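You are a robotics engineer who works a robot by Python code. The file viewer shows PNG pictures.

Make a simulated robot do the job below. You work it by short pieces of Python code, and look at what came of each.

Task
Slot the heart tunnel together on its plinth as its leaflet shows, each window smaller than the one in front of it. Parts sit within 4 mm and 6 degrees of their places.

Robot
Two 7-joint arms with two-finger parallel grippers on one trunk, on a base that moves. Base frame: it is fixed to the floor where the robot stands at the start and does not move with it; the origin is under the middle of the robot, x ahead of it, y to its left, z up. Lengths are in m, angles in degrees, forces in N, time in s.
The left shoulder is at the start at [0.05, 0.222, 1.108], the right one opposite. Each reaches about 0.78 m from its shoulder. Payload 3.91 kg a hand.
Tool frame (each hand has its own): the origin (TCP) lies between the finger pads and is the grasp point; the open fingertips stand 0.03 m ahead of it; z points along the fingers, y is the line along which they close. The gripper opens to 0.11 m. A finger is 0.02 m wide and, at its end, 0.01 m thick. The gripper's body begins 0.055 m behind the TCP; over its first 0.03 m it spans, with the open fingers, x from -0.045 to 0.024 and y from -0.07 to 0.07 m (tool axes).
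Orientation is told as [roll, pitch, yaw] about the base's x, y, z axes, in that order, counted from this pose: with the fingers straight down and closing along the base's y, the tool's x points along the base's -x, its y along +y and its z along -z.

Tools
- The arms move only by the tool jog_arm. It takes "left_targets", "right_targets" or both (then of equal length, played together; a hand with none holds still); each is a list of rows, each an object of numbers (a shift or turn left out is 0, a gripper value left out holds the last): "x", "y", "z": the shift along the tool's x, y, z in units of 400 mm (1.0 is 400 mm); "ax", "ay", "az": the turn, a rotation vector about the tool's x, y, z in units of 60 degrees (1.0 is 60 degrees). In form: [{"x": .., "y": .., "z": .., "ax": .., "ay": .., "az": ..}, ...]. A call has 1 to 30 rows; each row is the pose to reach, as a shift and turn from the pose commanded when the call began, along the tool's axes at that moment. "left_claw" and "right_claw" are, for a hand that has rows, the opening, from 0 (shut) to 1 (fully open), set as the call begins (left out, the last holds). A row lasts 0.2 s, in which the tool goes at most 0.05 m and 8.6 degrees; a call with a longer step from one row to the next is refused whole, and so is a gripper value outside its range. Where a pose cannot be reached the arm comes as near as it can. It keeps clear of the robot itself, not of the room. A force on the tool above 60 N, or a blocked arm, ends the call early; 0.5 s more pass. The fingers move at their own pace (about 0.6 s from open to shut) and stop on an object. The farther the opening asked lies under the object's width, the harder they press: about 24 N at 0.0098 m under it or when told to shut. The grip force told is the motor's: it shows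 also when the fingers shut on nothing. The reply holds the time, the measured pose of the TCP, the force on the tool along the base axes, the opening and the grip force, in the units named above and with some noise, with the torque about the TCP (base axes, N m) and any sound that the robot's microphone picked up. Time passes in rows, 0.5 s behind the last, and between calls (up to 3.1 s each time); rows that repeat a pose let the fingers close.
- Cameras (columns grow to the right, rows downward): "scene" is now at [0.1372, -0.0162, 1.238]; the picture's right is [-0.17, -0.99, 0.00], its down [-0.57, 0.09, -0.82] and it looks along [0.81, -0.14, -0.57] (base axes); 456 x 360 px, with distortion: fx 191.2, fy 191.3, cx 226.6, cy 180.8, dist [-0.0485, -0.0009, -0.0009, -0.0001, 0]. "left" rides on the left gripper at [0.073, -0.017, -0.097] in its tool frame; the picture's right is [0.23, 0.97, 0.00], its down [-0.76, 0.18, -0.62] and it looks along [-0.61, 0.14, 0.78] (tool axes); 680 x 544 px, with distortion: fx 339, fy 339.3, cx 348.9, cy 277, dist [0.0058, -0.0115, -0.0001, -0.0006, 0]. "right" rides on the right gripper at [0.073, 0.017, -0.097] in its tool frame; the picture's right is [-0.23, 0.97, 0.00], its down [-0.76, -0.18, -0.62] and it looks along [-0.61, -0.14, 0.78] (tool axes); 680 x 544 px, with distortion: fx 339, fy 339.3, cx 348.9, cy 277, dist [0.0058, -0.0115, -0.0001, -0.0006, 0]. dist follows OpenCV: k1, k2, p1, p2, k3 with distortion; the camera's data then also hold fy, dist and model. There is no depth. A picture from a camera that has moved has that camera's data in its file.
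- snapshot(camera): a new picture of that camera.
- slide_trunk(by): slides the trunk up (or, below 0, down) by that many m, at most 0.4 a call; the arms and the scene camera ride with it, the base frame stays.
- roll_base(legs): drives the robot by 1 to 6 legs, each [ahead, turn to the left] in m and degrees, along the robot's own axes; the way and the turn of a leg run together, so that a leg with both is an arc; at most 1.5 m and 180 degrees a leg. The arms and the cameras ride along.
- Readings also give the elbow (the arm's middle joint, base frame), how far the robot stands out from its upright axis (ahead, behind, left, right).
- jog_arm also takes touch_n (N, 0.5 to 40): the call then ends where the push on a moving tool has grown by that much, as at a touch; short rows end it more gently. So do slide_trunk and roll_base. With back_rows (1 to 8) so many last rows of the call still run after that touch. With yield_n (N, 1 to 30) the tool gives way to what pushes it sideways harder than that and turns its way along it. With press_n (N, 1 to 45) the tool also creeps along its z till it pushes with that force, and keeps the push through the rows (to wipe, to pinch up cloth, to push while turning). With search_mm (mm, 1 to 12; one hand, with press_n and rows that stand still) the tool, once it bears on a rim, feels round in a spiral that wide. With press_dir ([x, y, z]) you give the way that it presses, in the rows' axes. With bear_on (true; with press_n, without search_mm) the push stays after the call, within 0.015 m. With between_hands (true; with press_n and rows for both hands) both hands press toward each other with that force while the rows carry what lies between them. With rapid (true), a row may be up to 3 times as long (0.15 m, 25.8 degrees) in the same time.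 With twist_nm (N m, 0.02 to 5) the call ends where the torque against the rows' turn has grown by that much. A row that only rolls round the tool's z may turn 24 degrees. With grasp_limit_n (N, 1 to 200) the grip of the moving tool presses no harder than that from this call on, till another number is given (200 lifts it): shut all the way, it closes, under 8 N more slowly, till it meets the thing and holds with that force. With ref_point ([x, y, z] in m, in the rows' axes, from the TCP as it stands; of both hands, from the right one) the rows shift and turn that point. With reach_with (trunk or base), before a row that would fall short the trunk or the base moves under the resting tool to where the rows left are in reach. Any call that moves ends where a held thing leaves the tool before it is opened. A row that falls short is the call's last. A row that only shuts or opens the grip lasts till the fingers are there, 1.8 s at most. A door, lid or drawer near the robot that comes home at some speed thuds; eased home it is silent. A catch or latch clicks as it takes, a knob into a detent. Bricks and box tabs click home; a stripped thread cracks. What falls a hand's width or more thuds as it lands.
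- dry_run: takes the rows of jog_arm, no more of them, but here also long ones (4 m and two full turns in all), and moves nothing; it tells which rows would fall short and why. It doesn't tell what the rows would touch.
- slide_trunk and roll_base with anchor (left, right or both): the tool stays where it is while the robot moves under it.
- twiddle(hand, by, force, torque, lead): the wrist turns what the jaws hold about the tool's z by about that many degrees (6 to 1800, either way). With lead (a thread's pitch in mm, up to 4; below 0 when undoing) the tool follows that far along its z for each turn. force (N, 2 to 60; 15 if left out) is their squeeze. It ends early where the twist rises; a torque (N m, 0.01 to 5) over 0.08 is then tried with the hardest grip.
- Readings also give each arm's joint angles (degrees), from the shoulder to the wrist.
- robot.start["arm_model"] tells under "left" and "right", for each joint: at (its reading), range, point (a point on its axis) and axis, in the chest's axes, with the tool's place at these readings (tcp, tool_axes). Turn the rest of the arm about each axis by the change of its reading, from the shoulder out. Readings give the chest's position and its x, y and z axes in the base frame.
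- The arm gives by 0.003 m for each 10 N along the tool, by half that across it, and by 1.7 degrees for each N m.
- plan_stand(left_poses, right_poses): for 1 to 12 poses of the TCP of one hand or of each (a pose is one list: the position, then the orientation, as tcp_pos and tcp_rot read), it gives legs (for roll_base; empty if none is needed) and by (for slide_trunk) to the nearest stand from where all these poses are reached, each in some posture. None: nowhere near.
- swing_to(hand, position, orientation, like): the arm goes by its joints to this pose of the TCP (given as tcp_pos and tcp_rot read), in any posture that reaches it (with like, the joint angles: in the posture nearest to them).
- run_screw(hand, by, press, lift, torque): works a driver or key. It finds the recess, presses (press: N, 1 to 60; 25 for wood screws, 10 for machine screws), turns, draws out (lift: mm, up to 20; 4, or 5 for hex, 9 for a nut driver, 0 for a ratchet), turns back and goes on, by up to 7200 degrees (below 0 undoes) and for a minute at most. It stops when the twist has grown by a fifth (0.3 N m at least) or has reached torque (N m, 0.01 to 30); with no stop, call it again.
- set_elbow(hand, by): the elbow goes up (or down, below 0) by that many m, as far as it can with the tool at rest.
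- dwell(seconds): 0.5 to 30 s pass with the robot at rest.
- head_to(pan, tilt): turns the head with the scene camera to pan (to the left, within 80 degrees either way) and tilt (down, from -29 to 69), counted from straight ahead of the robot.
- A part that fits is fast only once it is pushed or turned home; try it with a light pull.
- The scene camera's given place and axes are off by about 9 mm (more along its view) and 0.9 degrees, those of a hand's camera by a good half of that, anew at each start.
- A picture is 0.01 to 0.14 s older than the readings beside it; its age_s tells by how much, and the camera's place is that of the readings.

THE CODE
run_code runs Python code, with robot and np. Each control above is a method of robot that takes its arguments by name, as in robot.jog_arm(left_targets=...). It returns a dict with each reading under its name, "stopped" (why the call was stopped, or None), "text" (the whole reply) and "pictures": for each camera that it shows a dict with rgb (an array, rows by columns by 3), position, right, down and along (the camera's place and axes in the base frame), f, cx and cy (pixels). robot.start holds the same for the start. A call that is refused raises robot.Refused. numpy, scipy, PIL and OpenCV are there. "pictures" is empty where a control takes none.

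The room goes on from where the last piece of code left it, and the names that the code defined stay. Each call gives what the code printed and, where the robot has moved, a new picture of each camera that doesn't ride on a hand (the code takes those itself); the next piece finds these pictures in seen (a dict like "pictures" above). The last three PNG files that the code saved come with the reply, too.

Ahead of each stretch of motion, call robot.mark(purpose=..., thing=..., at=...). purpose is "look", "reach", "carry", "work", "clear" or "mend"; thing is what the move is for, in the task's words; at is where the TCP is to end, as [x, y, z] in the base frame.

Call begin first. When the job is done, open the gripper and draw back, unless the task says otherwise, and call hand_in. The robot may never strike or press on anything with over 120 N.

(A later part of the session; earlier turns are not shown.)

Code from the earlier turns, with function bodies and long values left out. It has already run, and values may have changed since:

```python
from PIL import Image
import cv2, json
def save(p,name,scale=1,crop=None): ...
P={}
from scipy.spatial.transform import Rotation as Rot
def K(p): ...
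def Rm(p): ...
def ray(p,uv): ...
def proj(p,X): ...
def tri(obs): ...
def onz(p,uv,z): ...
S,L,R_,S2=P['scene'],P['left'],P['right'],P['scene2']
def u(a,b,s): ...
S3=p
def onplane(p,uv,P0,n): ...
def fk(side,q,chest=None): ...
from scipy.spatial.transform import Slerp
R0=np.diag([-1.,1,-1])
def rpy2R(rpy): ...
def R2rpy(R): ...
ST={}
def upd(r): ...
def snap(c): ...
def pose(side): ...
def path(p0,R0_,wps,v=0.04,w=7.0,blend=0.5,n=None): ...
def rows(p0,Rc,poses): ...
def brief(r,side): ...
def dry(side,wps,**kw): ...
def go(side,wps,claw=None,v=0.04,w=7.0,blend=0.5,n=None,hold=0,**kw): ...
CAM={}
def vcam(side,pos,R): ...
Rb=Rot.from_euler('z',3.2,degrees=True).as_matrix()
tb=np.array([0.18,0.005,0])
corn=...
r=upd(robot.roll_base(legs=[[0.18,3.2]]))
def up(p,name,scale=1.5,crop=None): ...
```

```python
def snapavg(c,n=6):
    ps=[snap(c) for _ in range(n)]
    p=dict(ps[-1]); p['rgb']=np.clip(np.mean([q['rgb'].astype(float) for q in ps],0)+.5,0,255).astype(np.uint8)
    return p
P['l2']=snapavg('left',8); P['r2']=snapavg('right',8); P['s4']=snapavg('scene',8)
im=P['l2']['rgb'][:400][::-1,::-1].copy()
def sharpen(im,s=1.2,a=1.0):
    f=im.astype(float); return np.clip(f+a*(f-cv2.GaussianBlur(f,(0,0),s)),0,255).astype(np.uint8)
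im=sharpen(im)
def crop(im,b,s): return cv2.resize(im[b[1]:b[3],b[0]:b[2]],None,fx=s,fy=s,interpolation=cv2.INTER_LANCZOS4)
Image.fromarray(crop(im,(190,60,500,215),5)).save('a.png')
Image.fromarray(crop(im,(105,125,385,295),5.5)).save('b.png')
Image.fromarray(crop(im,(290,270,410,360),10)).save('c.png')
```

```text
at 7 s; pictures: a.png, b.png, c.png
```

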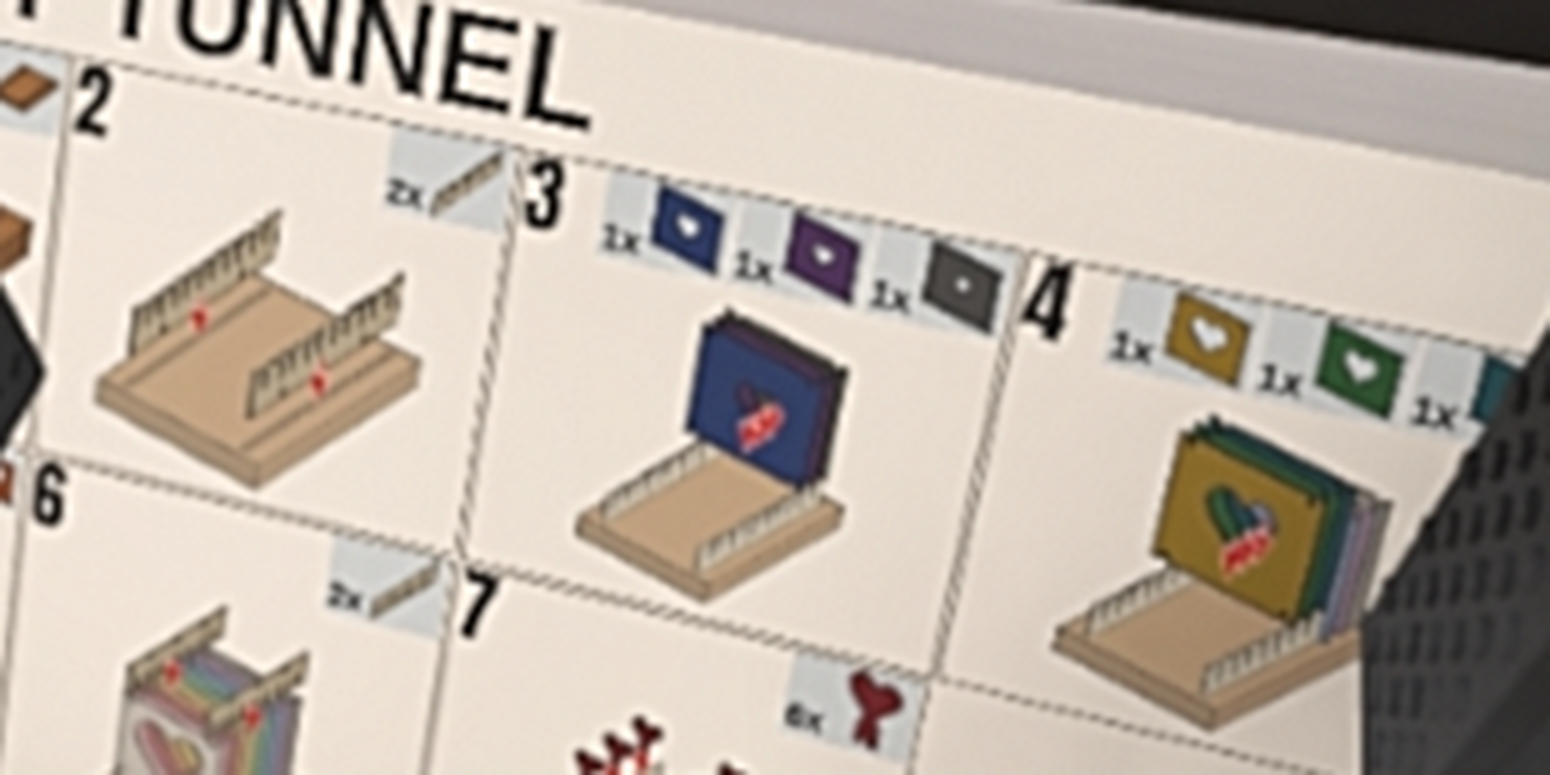

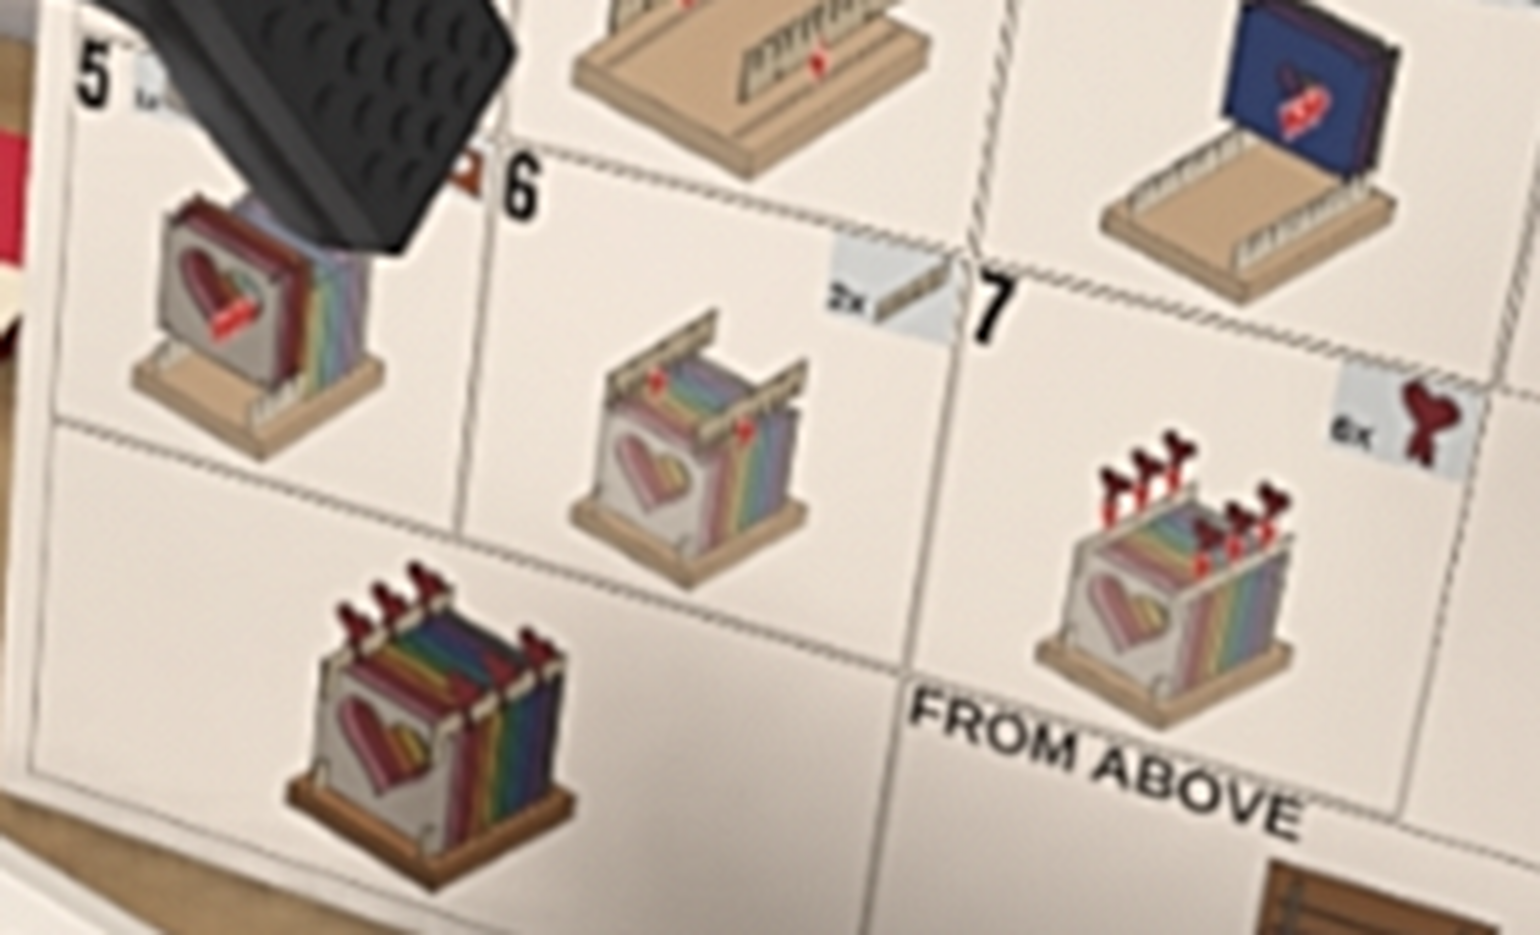

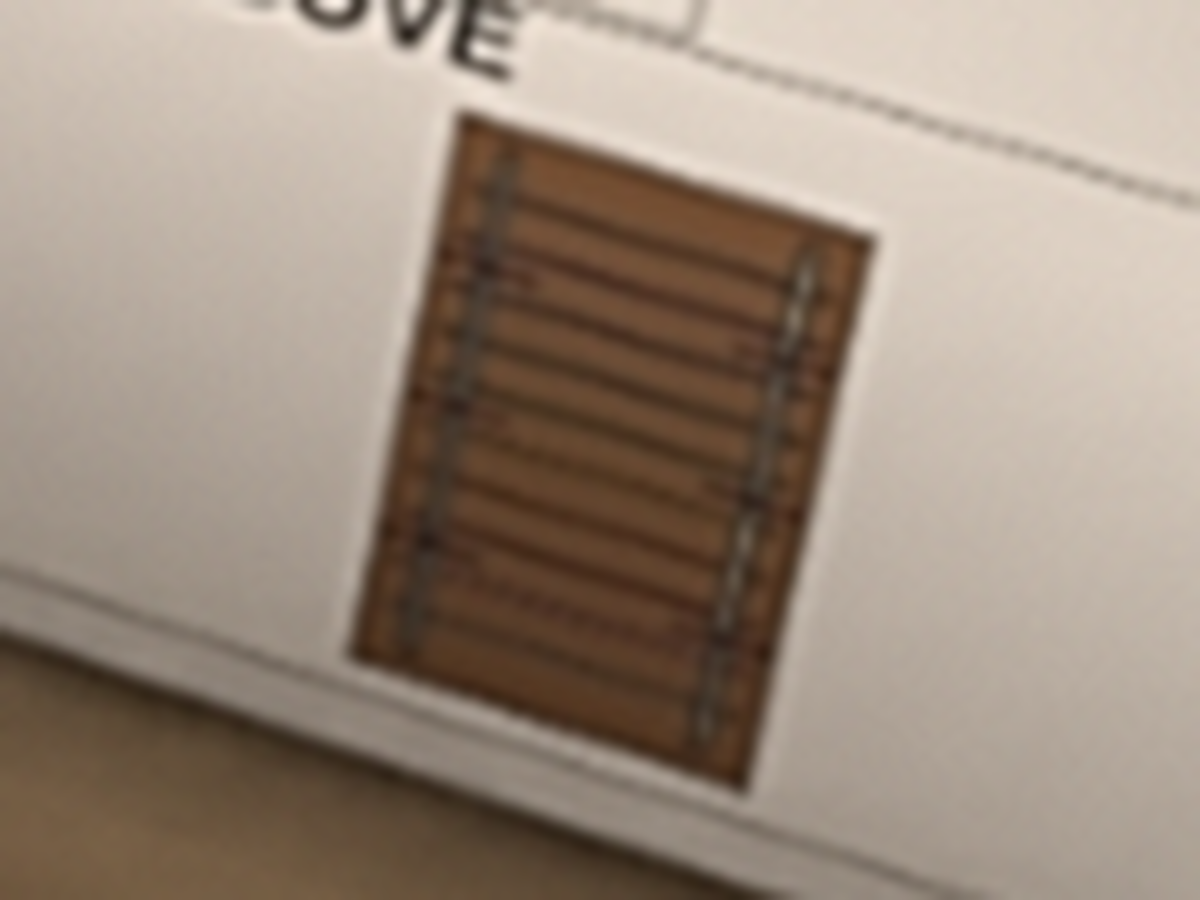

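```python
im1=sharpen(P['l1']['rgb'][::-1,::-1].copy())
Image.fromarray(crop(im1,(155,160,300,260),9)).save('a.png')
im=sharpen(P['r2']['rgb'][:420][::-1,::-1].copy(),1.0,0.8)
Image.fromarray(crop(im,(175,35,345,175),8)).save('b.png')
Image.fromarray(crop(im,(330,20,540,300),4.5)).save('c.png')
```

```text
at 7 s; pictures: a.png, b.png, c.png
```

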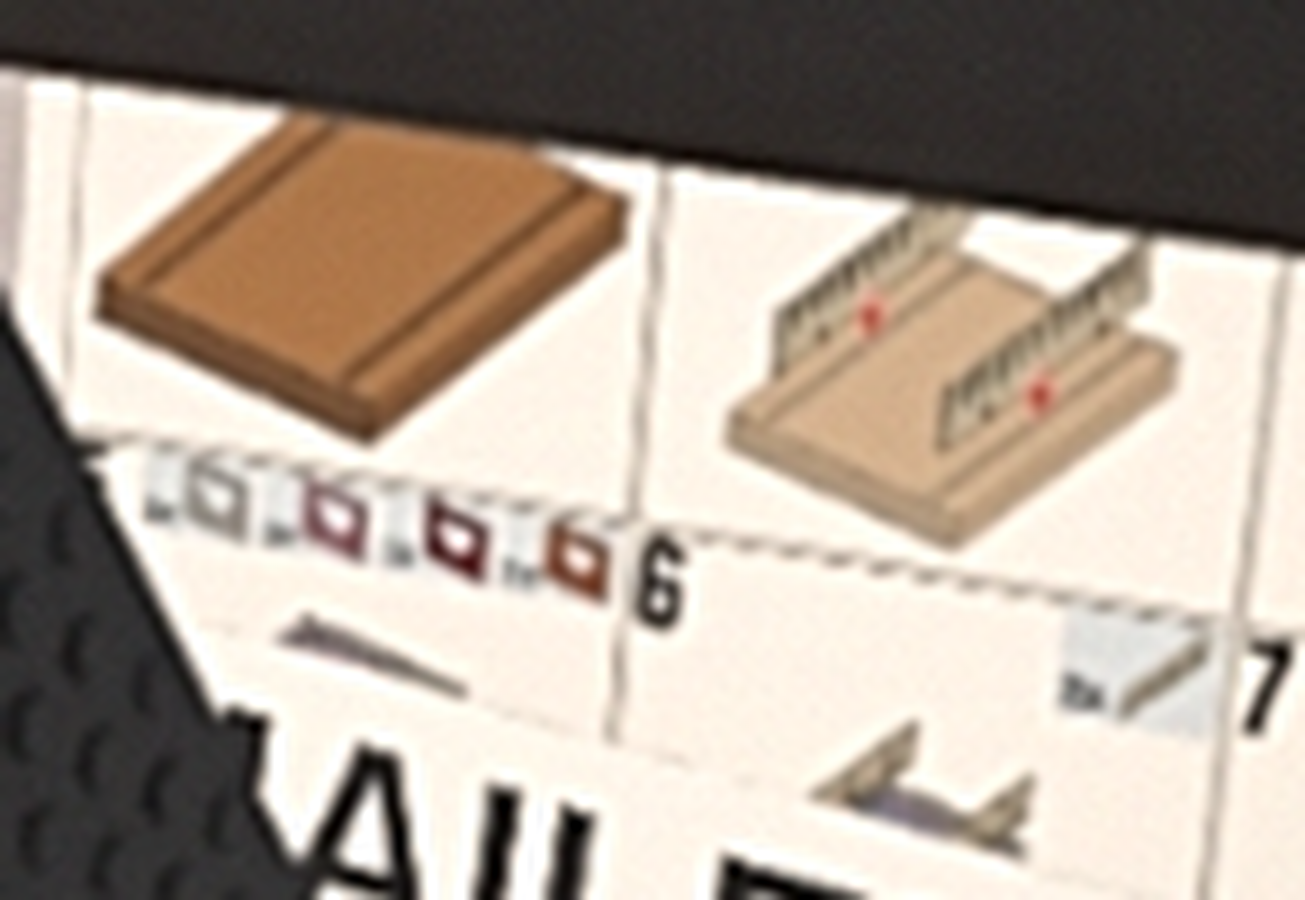

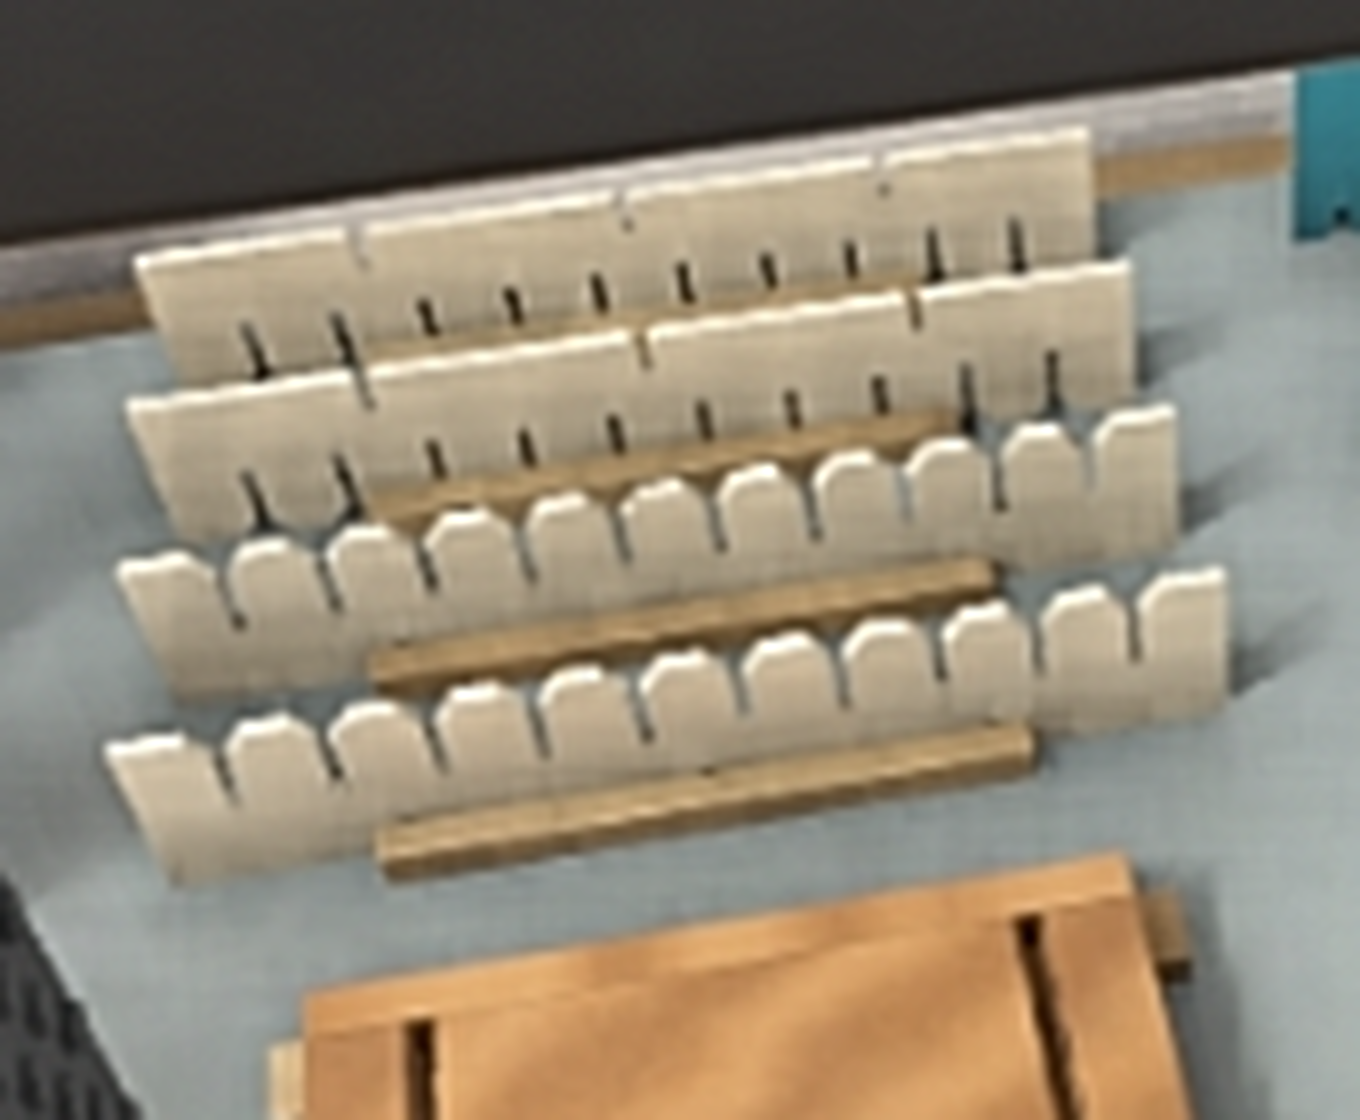

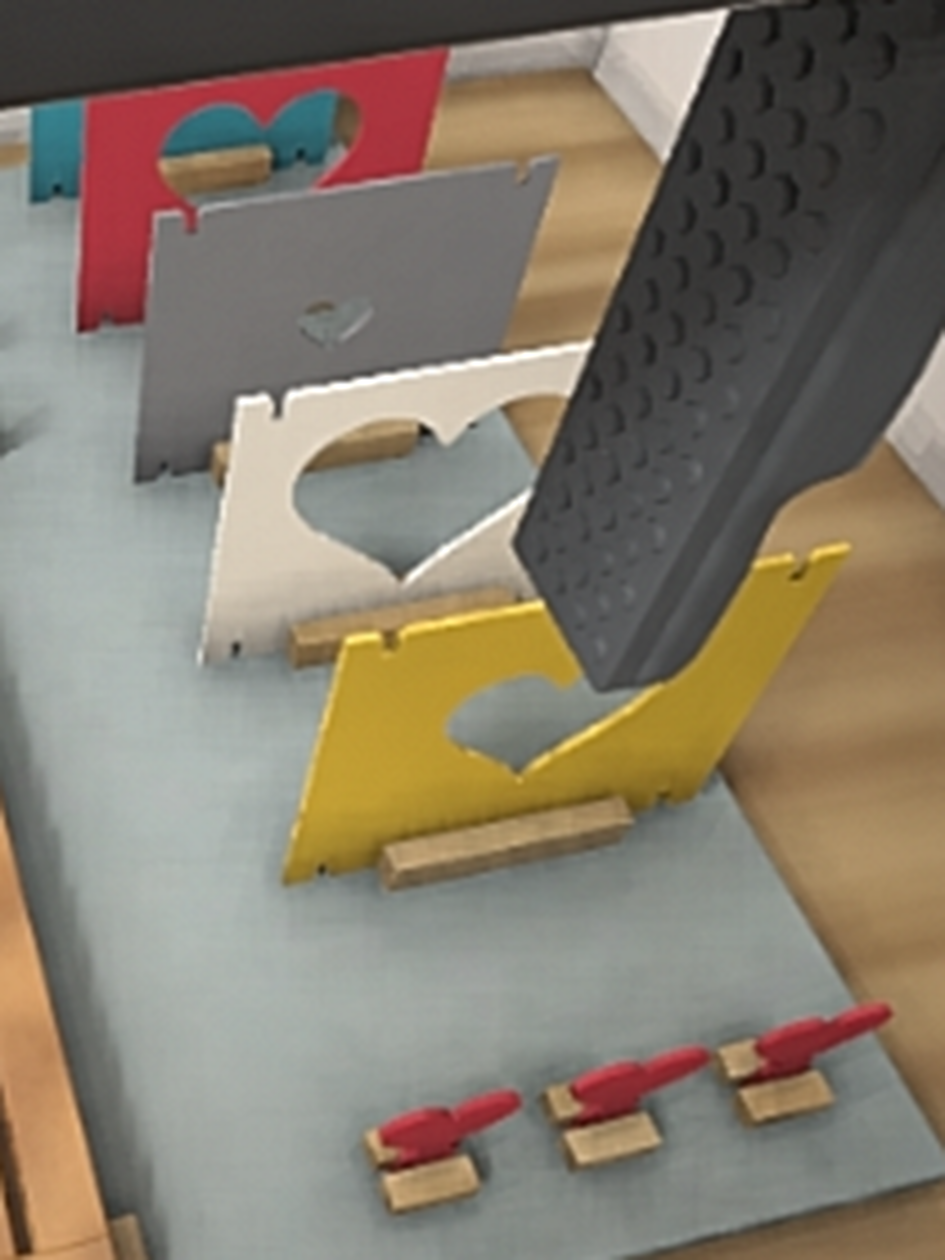

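```python
R2=P['r2'];L2=P['l2'];S4=P['s4']
def uu(a,b,s,H=420,off=(0,0)):  # from flipped crop to raw pixel
    x=(a+.5)/s-.5+off[0];y=(b+.5)/s-.5+off[1]; return (679-x,H-1-y)
print('mat FR',tri([(R_,u(357,408,1.5)),(R2,uu(1081,561,2))]))
print('plinth BL',tri([(R_,u(740,513,1.5)),(R2,uu(427,319,2))]))
print('plinth BR',tri([(R_,u(613,535,1.5)),(R2,uu(631,284,2))]))
print('groove FR',tri([(R_,u(595,393,1.5)),(R2,uu(671,597,2))]))
print('groove FL',tri([(R_,u(712,366,1.5)),(R2,uu(467,646,2))]))
print('groove BL',tri([(R_,u(722,513,1.5)),(R2,uu(455,325,2))]))
print('groove BR',tri([(R_,u(628,527,1.5)),(R2,uu(607,299,2))]))
print('yellow TR',tri([(R_,u(394,572,1.5)),(R2,uu(1037,283,2))]))
print('yellow TL',tri([(R_,u(522,551,1.5)),(R2,uu(813,323,2))]))
print('yellow BL',tri([(R_,u(521,463,1.5)),(R2,uu(787,432,2))]))
print('table corner',tri([(R_,u(197,375,1.5)),(S4,(455,197))]))
Image.fromarray(crop(sharpen(S4['rgb']),(150,0,456,210),5)).save('a.png')
Image.fromarray(crop(sharpen(R_['rgb']),(220,160,680,400),3.4)).save('b.png')
```

```text
mat FR (array([ 0.5453, -0.3932,  0.828 ]), [1.2, 1.2])
plinth BL (array([ 0.7605, -0.0348,  0.8501]), [1.9, 1.9])
plinth BR (array([ 0.7642, -0.1741,  0.8524]), [1.2, 1.2])
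groove FR (array([ 0.5606, -0.165 ,  0.8534]), [0.5, 0.5])
groove FL (array([ 0.5563, -0.0633,  0.8517]), [0.5, 0.5])
groove BL (array([ 0.7465, -0.0557,  0.8576]), [1.3, 1.3])
groove BR (array([ 0.7546, -0.1561,  0.8519]), [1.2, 1.2])
yellow TR (array([ 0.6575, -0.3767,  0.9403]), [1.0, 1.0])
yellow TL (array([ 0.6536, -0.2536,  0.9402]), [0.8, 0.8])
yellow BL (array([ 0.6452, -0.2529,  0.8366]), [0.9, 0.9])
table corner (array([ 0.489 , -0.5466,  0.7967]), [1.4, 1.4])
at 7 s; pictures: a.png, b.png
```

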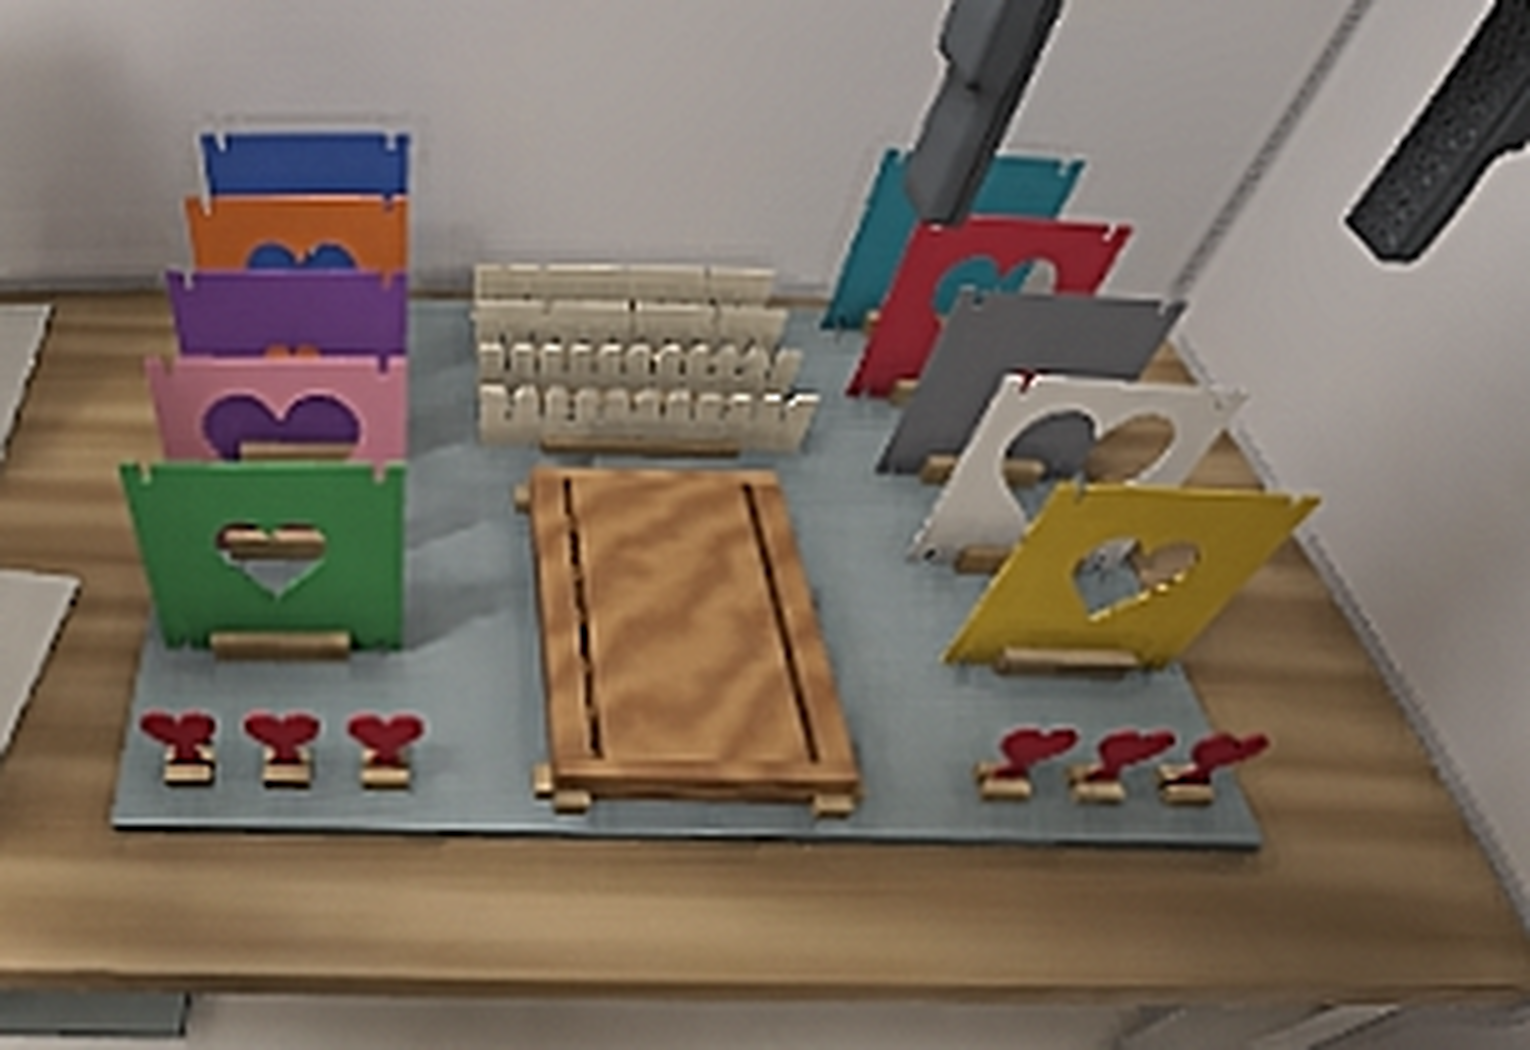

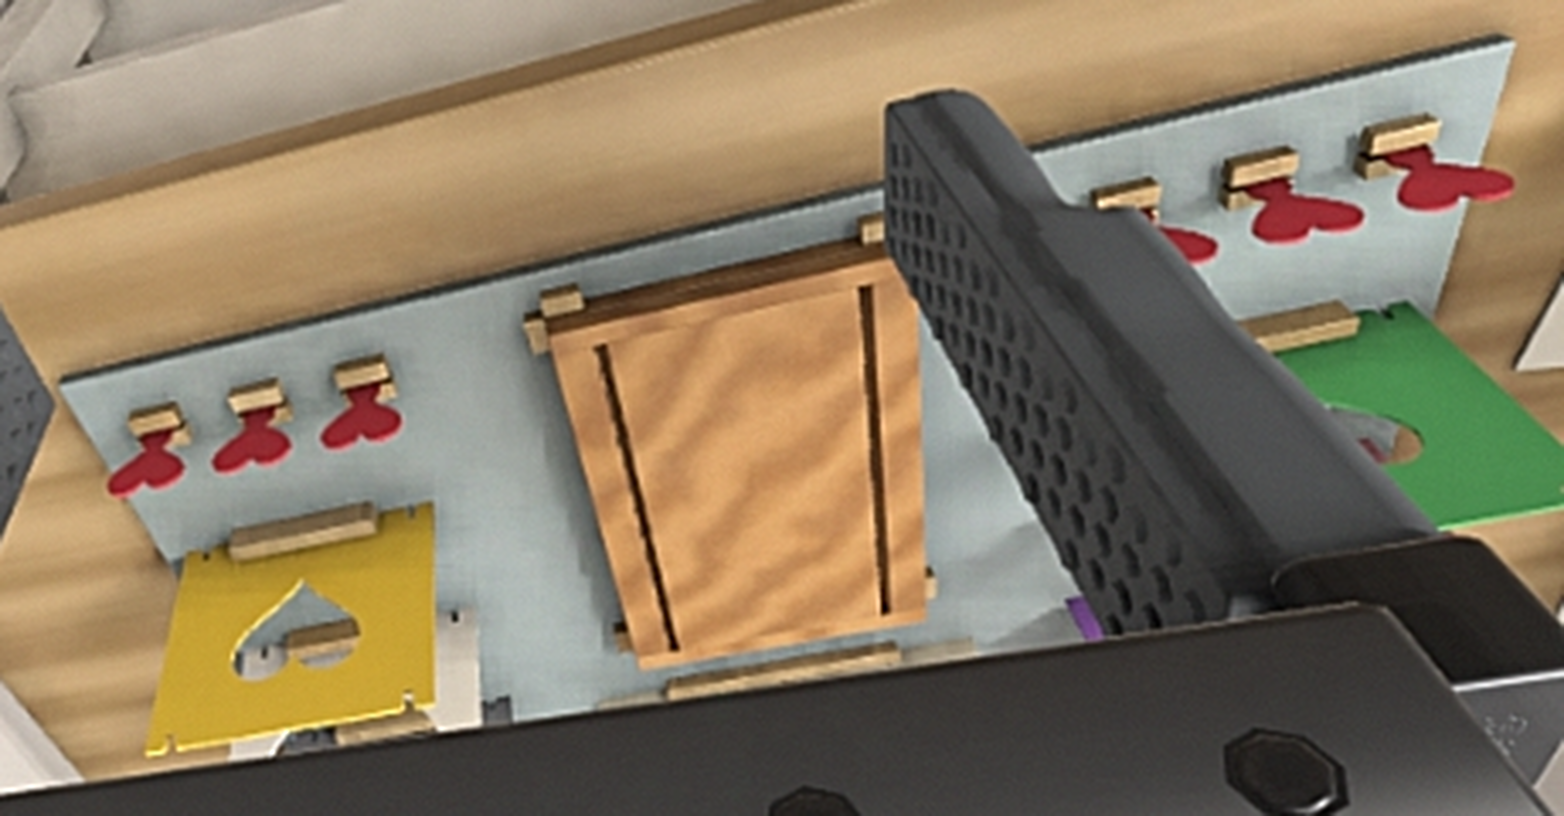

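```python
Image.fromarray(crop(S4['rgb'],(80,215,400,290),5)).save('a.png')
Image.fromarray(crop(S3['rgb'],(80,215,400,290),5)).save('b.png')
z=0.834
def c5(a,b): return ((a+.5)/5-.5+150,(b+.5)/5-.5)
for nm,uv in [('rail1 BL',uu(173,885,8,off=(175,35))),('rail1 BR',uu(1228,700,8,off=(175,35))),('rail2 BL',uu(172,700,8,off=(175,35))),('rail2 BR',uu(1178,540,8,off=(175,35))),('rail3 BL',uu(172,535,8,off=(175,35))),('yellow BL',uu(285,883,4.5,off=(330,20))),('white BL',uu(200,665,4.5,off=(330,20))),('grey BL',uu(135,483,4.5,off=(330,20))),('red BL',uu(78,333,4.5,off=(330,20))),('teal BL',uu(30,203,4.5,off=(330,20))),('blue BR',uu(340,179,2)),('orange BR',uu(333,242,2)),('pink BR',uu(305,416,2)),('green BR',uu(302,535,2)),('wall corner',uu(593,68,4.5,off=(330,20))),('wall',uu(0,355,8,off=(175,35))),('wall r',uu(1359,610,2))]:
    print(nm,onz(R2,uv,z))
```

```text
rail1 BL [ 0.8028 -0.0068  0.834 ]
rail1 BR [ 0.8136 -0.2016  0.834 ]
rail2 BL [ 0.8487 -0.0035  0.834 ]
rail2 BR [ 0.8577 -0.199   0.834 ]
rail3 BL [ 0.8943 -0.0004  0.834 ]
yellow BL [ 0.6465 -0.2542  0.834 ]
white BL [ 0.7207 -0.2495  0.834 ]
grey BL [ 0.7956 -0.2466  0.834 ]
red BL [ 0.8697 -0.2426  0.834 ]
teal BL [ 0.9453 -0.239   0.834 ]
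blue BR [0.9313 0.0446 0.834 ]
orange BR [0.8594 0.0416 0.834 ]
pink BR [0.7099 0.0409 0.834 ]
green BR [0.6332 0.0316 0.834 ]
wall corner [ 0.9918 -0.4941  0.834 ]
wall [0.9564 0.0395 0.834 ]
wall r [ 0.4941 -0.5231  0.834 ]
at 7 s; pictures: a.png, b.png
```

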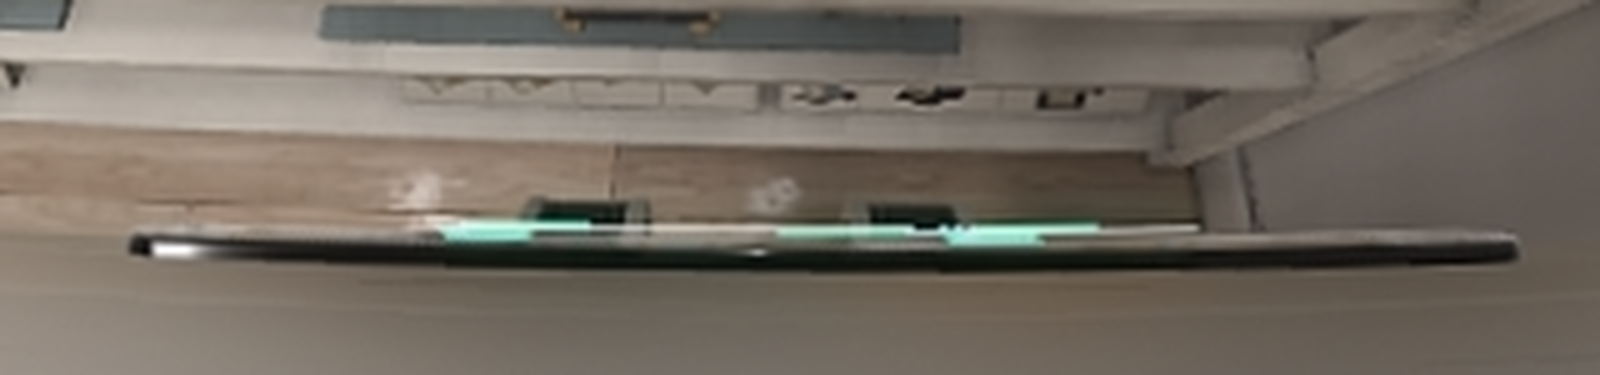

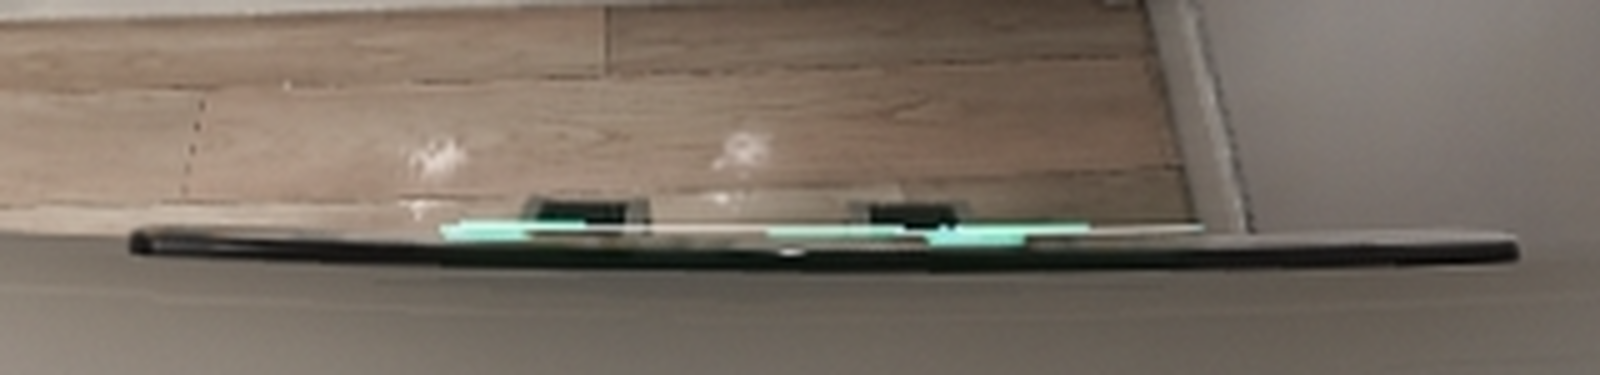

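```python
def az(p,uv):
    o,d=ray(p,uv); return o[:2],d[:2]/np.linalg.norm(d[:2])
for p,uv in [(S,u(962,10,3)),(S,u(925,200,3)),(S4,c5(1362,10)),(S4,c5(1185,290)),(R2,uu(640,10,4.5,off=(330,20)))]:
    o,d=az(p,uv); print(o,d,[ (o+d*(yy-o[1])/d[1]).round(3) for yy in(-0.50,-0.52,-0.54)])
# right wall at the floor
for uv in [(1160/5+80,20/5+215),(1195/5+80,215/5+215)]: print('skirting foot',onz(S3,uv,0))
Image.fromarray(crop(sharpen(R2['rgb'][:420][::-1,::-1].copy()),(400,0,560,140),7)).save('a.png')
Image.fromarray(crop(sharpen(L2['rgb'][:400][::-1,::-1].copy()),(460,170,680,400),5)).save('b.png')
Image.fromarray(crop(sharpen(S['rgb']),(220,20,456,230),5)).save('c.png')
```

```text
[ 0.1372 -0.0162] [ 0.8649 -0.502 ] [array([ 0.971, -0.5  ]), array([ 1.005, -0.52 ]), array([ 1.04, -0.54])]
[ 0.1372 -0.0162] [ 0.8662 -0.4996] [array([ 0.976, -0.5  ]), array([ 1.011, -0.52 ]), array([ 1.045, -0.54 ])]
[0.2877 0.0113] [ 0.8053 -0.5929] [array([ 0.982, -0.5  ]), array([ 1.009, -0.52 ]), array([ 1.036, -0.54 ])]
[0.2877 0.0113] [ 0.8043 -0.5942] [array([ 0.98, -0.5 ]), array([ 1.007, -0.52 ]), array([ 1.034, -0.54 ])]
[ 0.4729 -0.1452] [ 0.8207 -0.5713] [array([ 0.983, -0.5  ]), array([ 1.011, -0.52 ]), array([ 1.04, -0.54])]
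skirting foot [ 0.4691 -0.5539  0.    ]
skirting foot [ 0.2298 -0.5491  0.    ]
at 7 s; pictures: a.png, b.png, c.png
```

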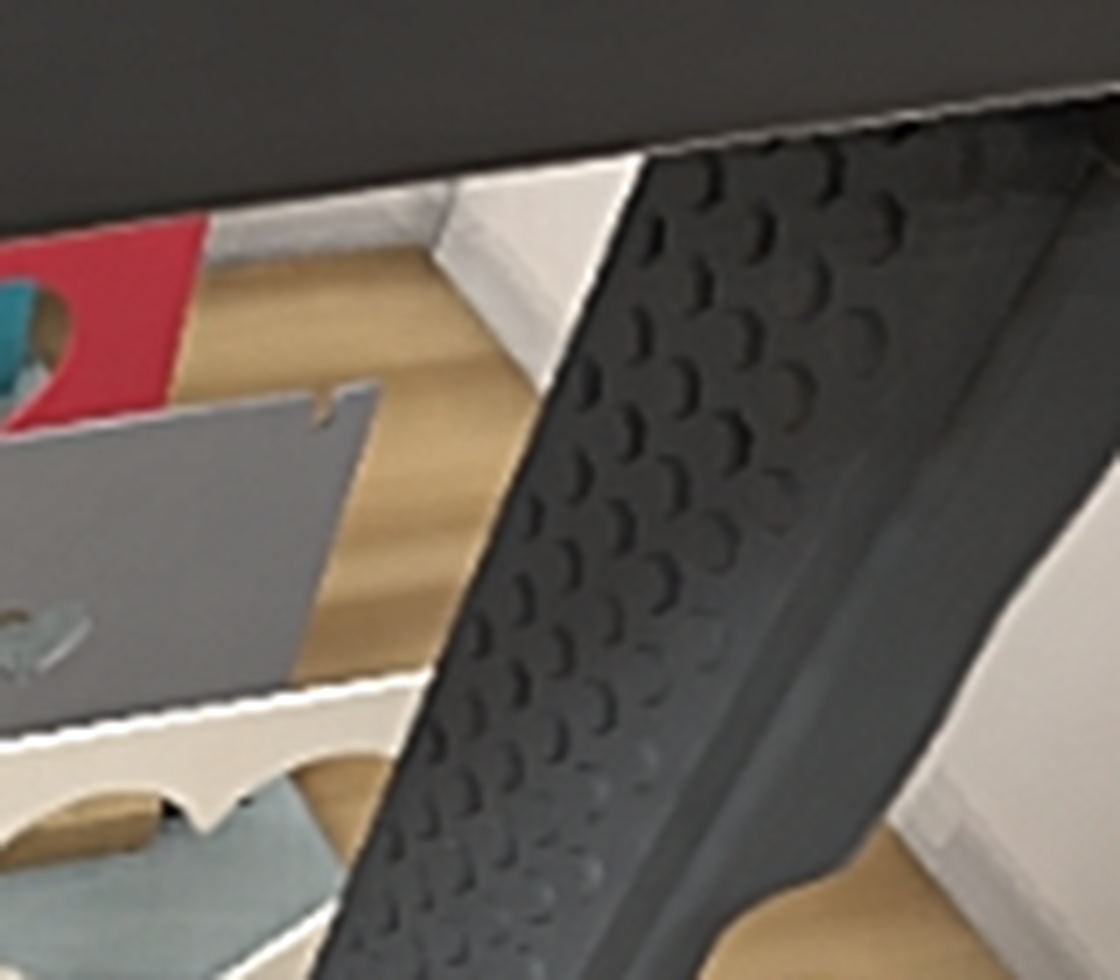

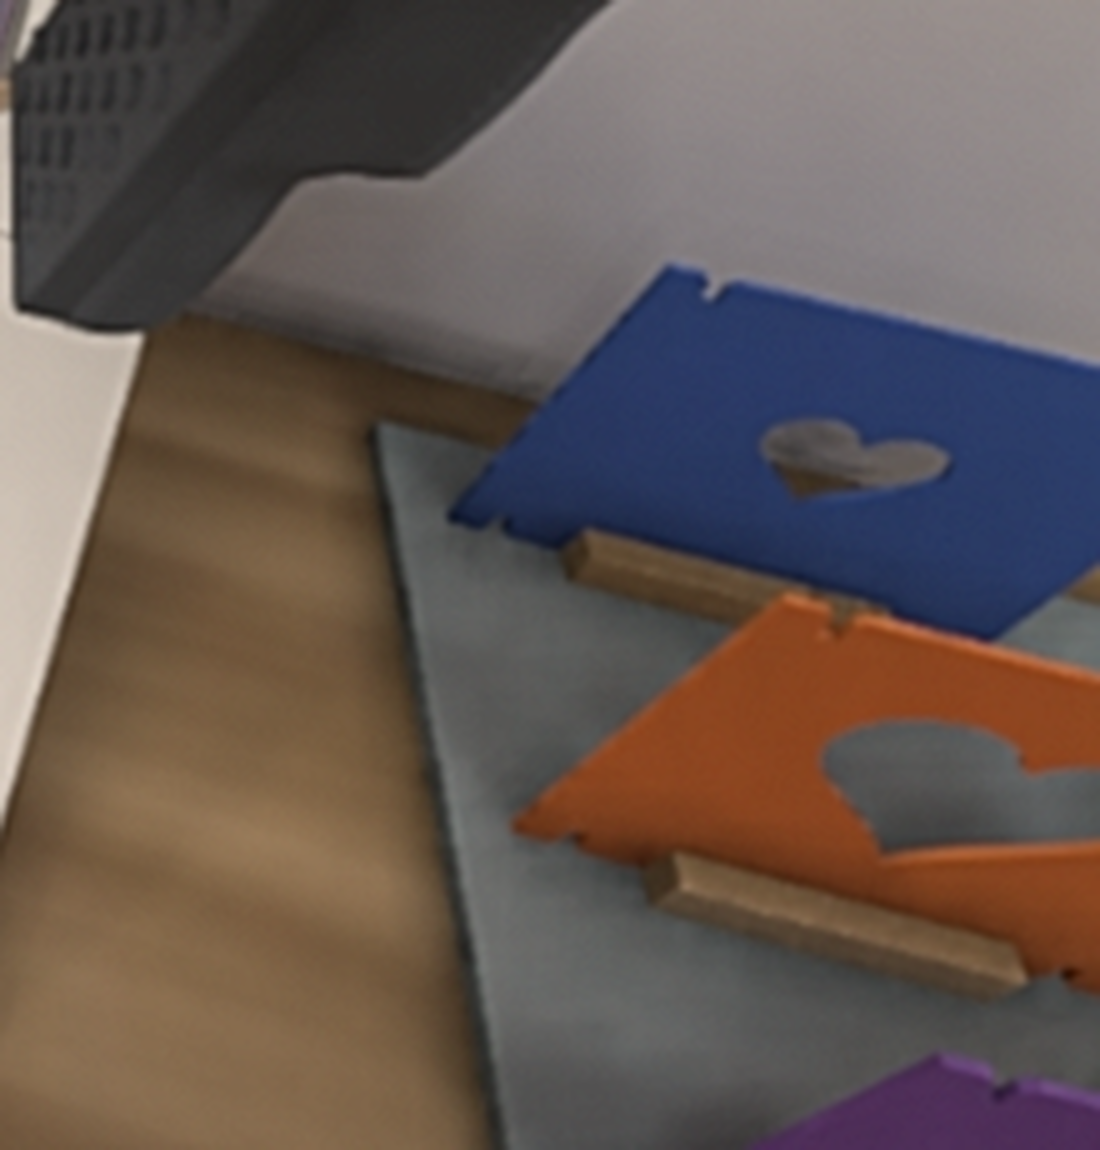

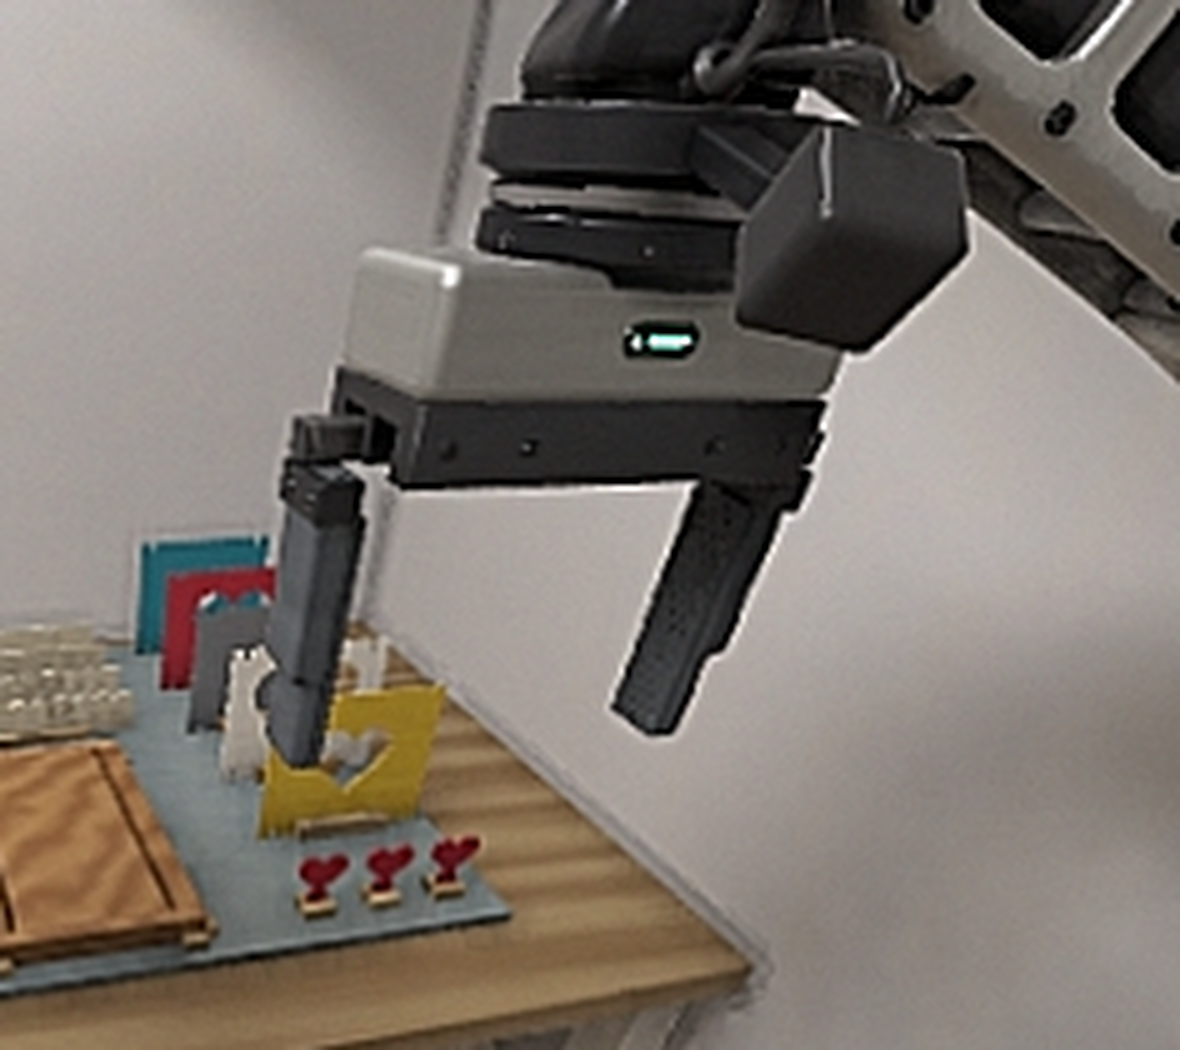

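```python
def base():
    x,y,h=ST['robot x, y, heading']; return np.array([x,y,0]),Rot.from_euler('z',h,degrees=True).as_matrix()
def rel(p,rpy):
    t,Rb=base(); return (t+Rb@np.array(p,float),Rb@rpy2R(rpy))
wps=[rel([0.43,0.27,1.17],[0,5,3]),rel([0.29,0.19,1.12],[0,25,3])]
dry('left',wps)
c=vcam('left',*wps[-1]); print(c['position'])
t,Rb=base()
print(proj(c,[t+Rb@np.array(q) for q in [[0.245,0.25,0],[0.245,-0.25,0],[0,0.27,0],[-0.29,0.25,0],[0.29,0,0.1]]]).round())
```

```text
10 rows: every row is in reach
[0.4368 0.1914 1.2375]
[[340. 191.]
 [194. 151.]
 [363. 121.]
 [381.  25.]
 [262. 185.]]
at 7 s; pictures: scene
```

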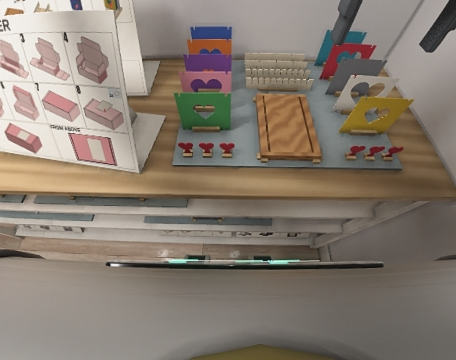

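```python
wps=[rel([0.43,0.28,1.17],[0,5,3]),rel([0.265,0.21,1.12],[0,25,3])]
robot.mark(purpose="look",thing="room between base and bench",at=wps[-1][0].tolist())
r=go('left',wps); print(r['stands out'])
P['l3']=snapavg('left',4)
up(P['l3'],'a.png',2.2,(0,0,680,400))
```

```text
left t 9.6 stopped None pos [0.4309, 0.2272, 1.12] rot [0.0, 24.7, 6.1] F [-0.4, 1.0, 0.2] T [-0.01, 0.01, 0.01] w 0.11 g 0.2 q [140.4, 52.5, -112.5, 115.3, -33.3, 106.4, -114.6] elb [0.3303, 0.4614, 1.2582]
    ["left joints allow a turn about the tool's z of: [70.0, -300.0]"]
[0.405, 0.293, 0.515, 0.489]
at 10 s; pictures: scene, a.png
```

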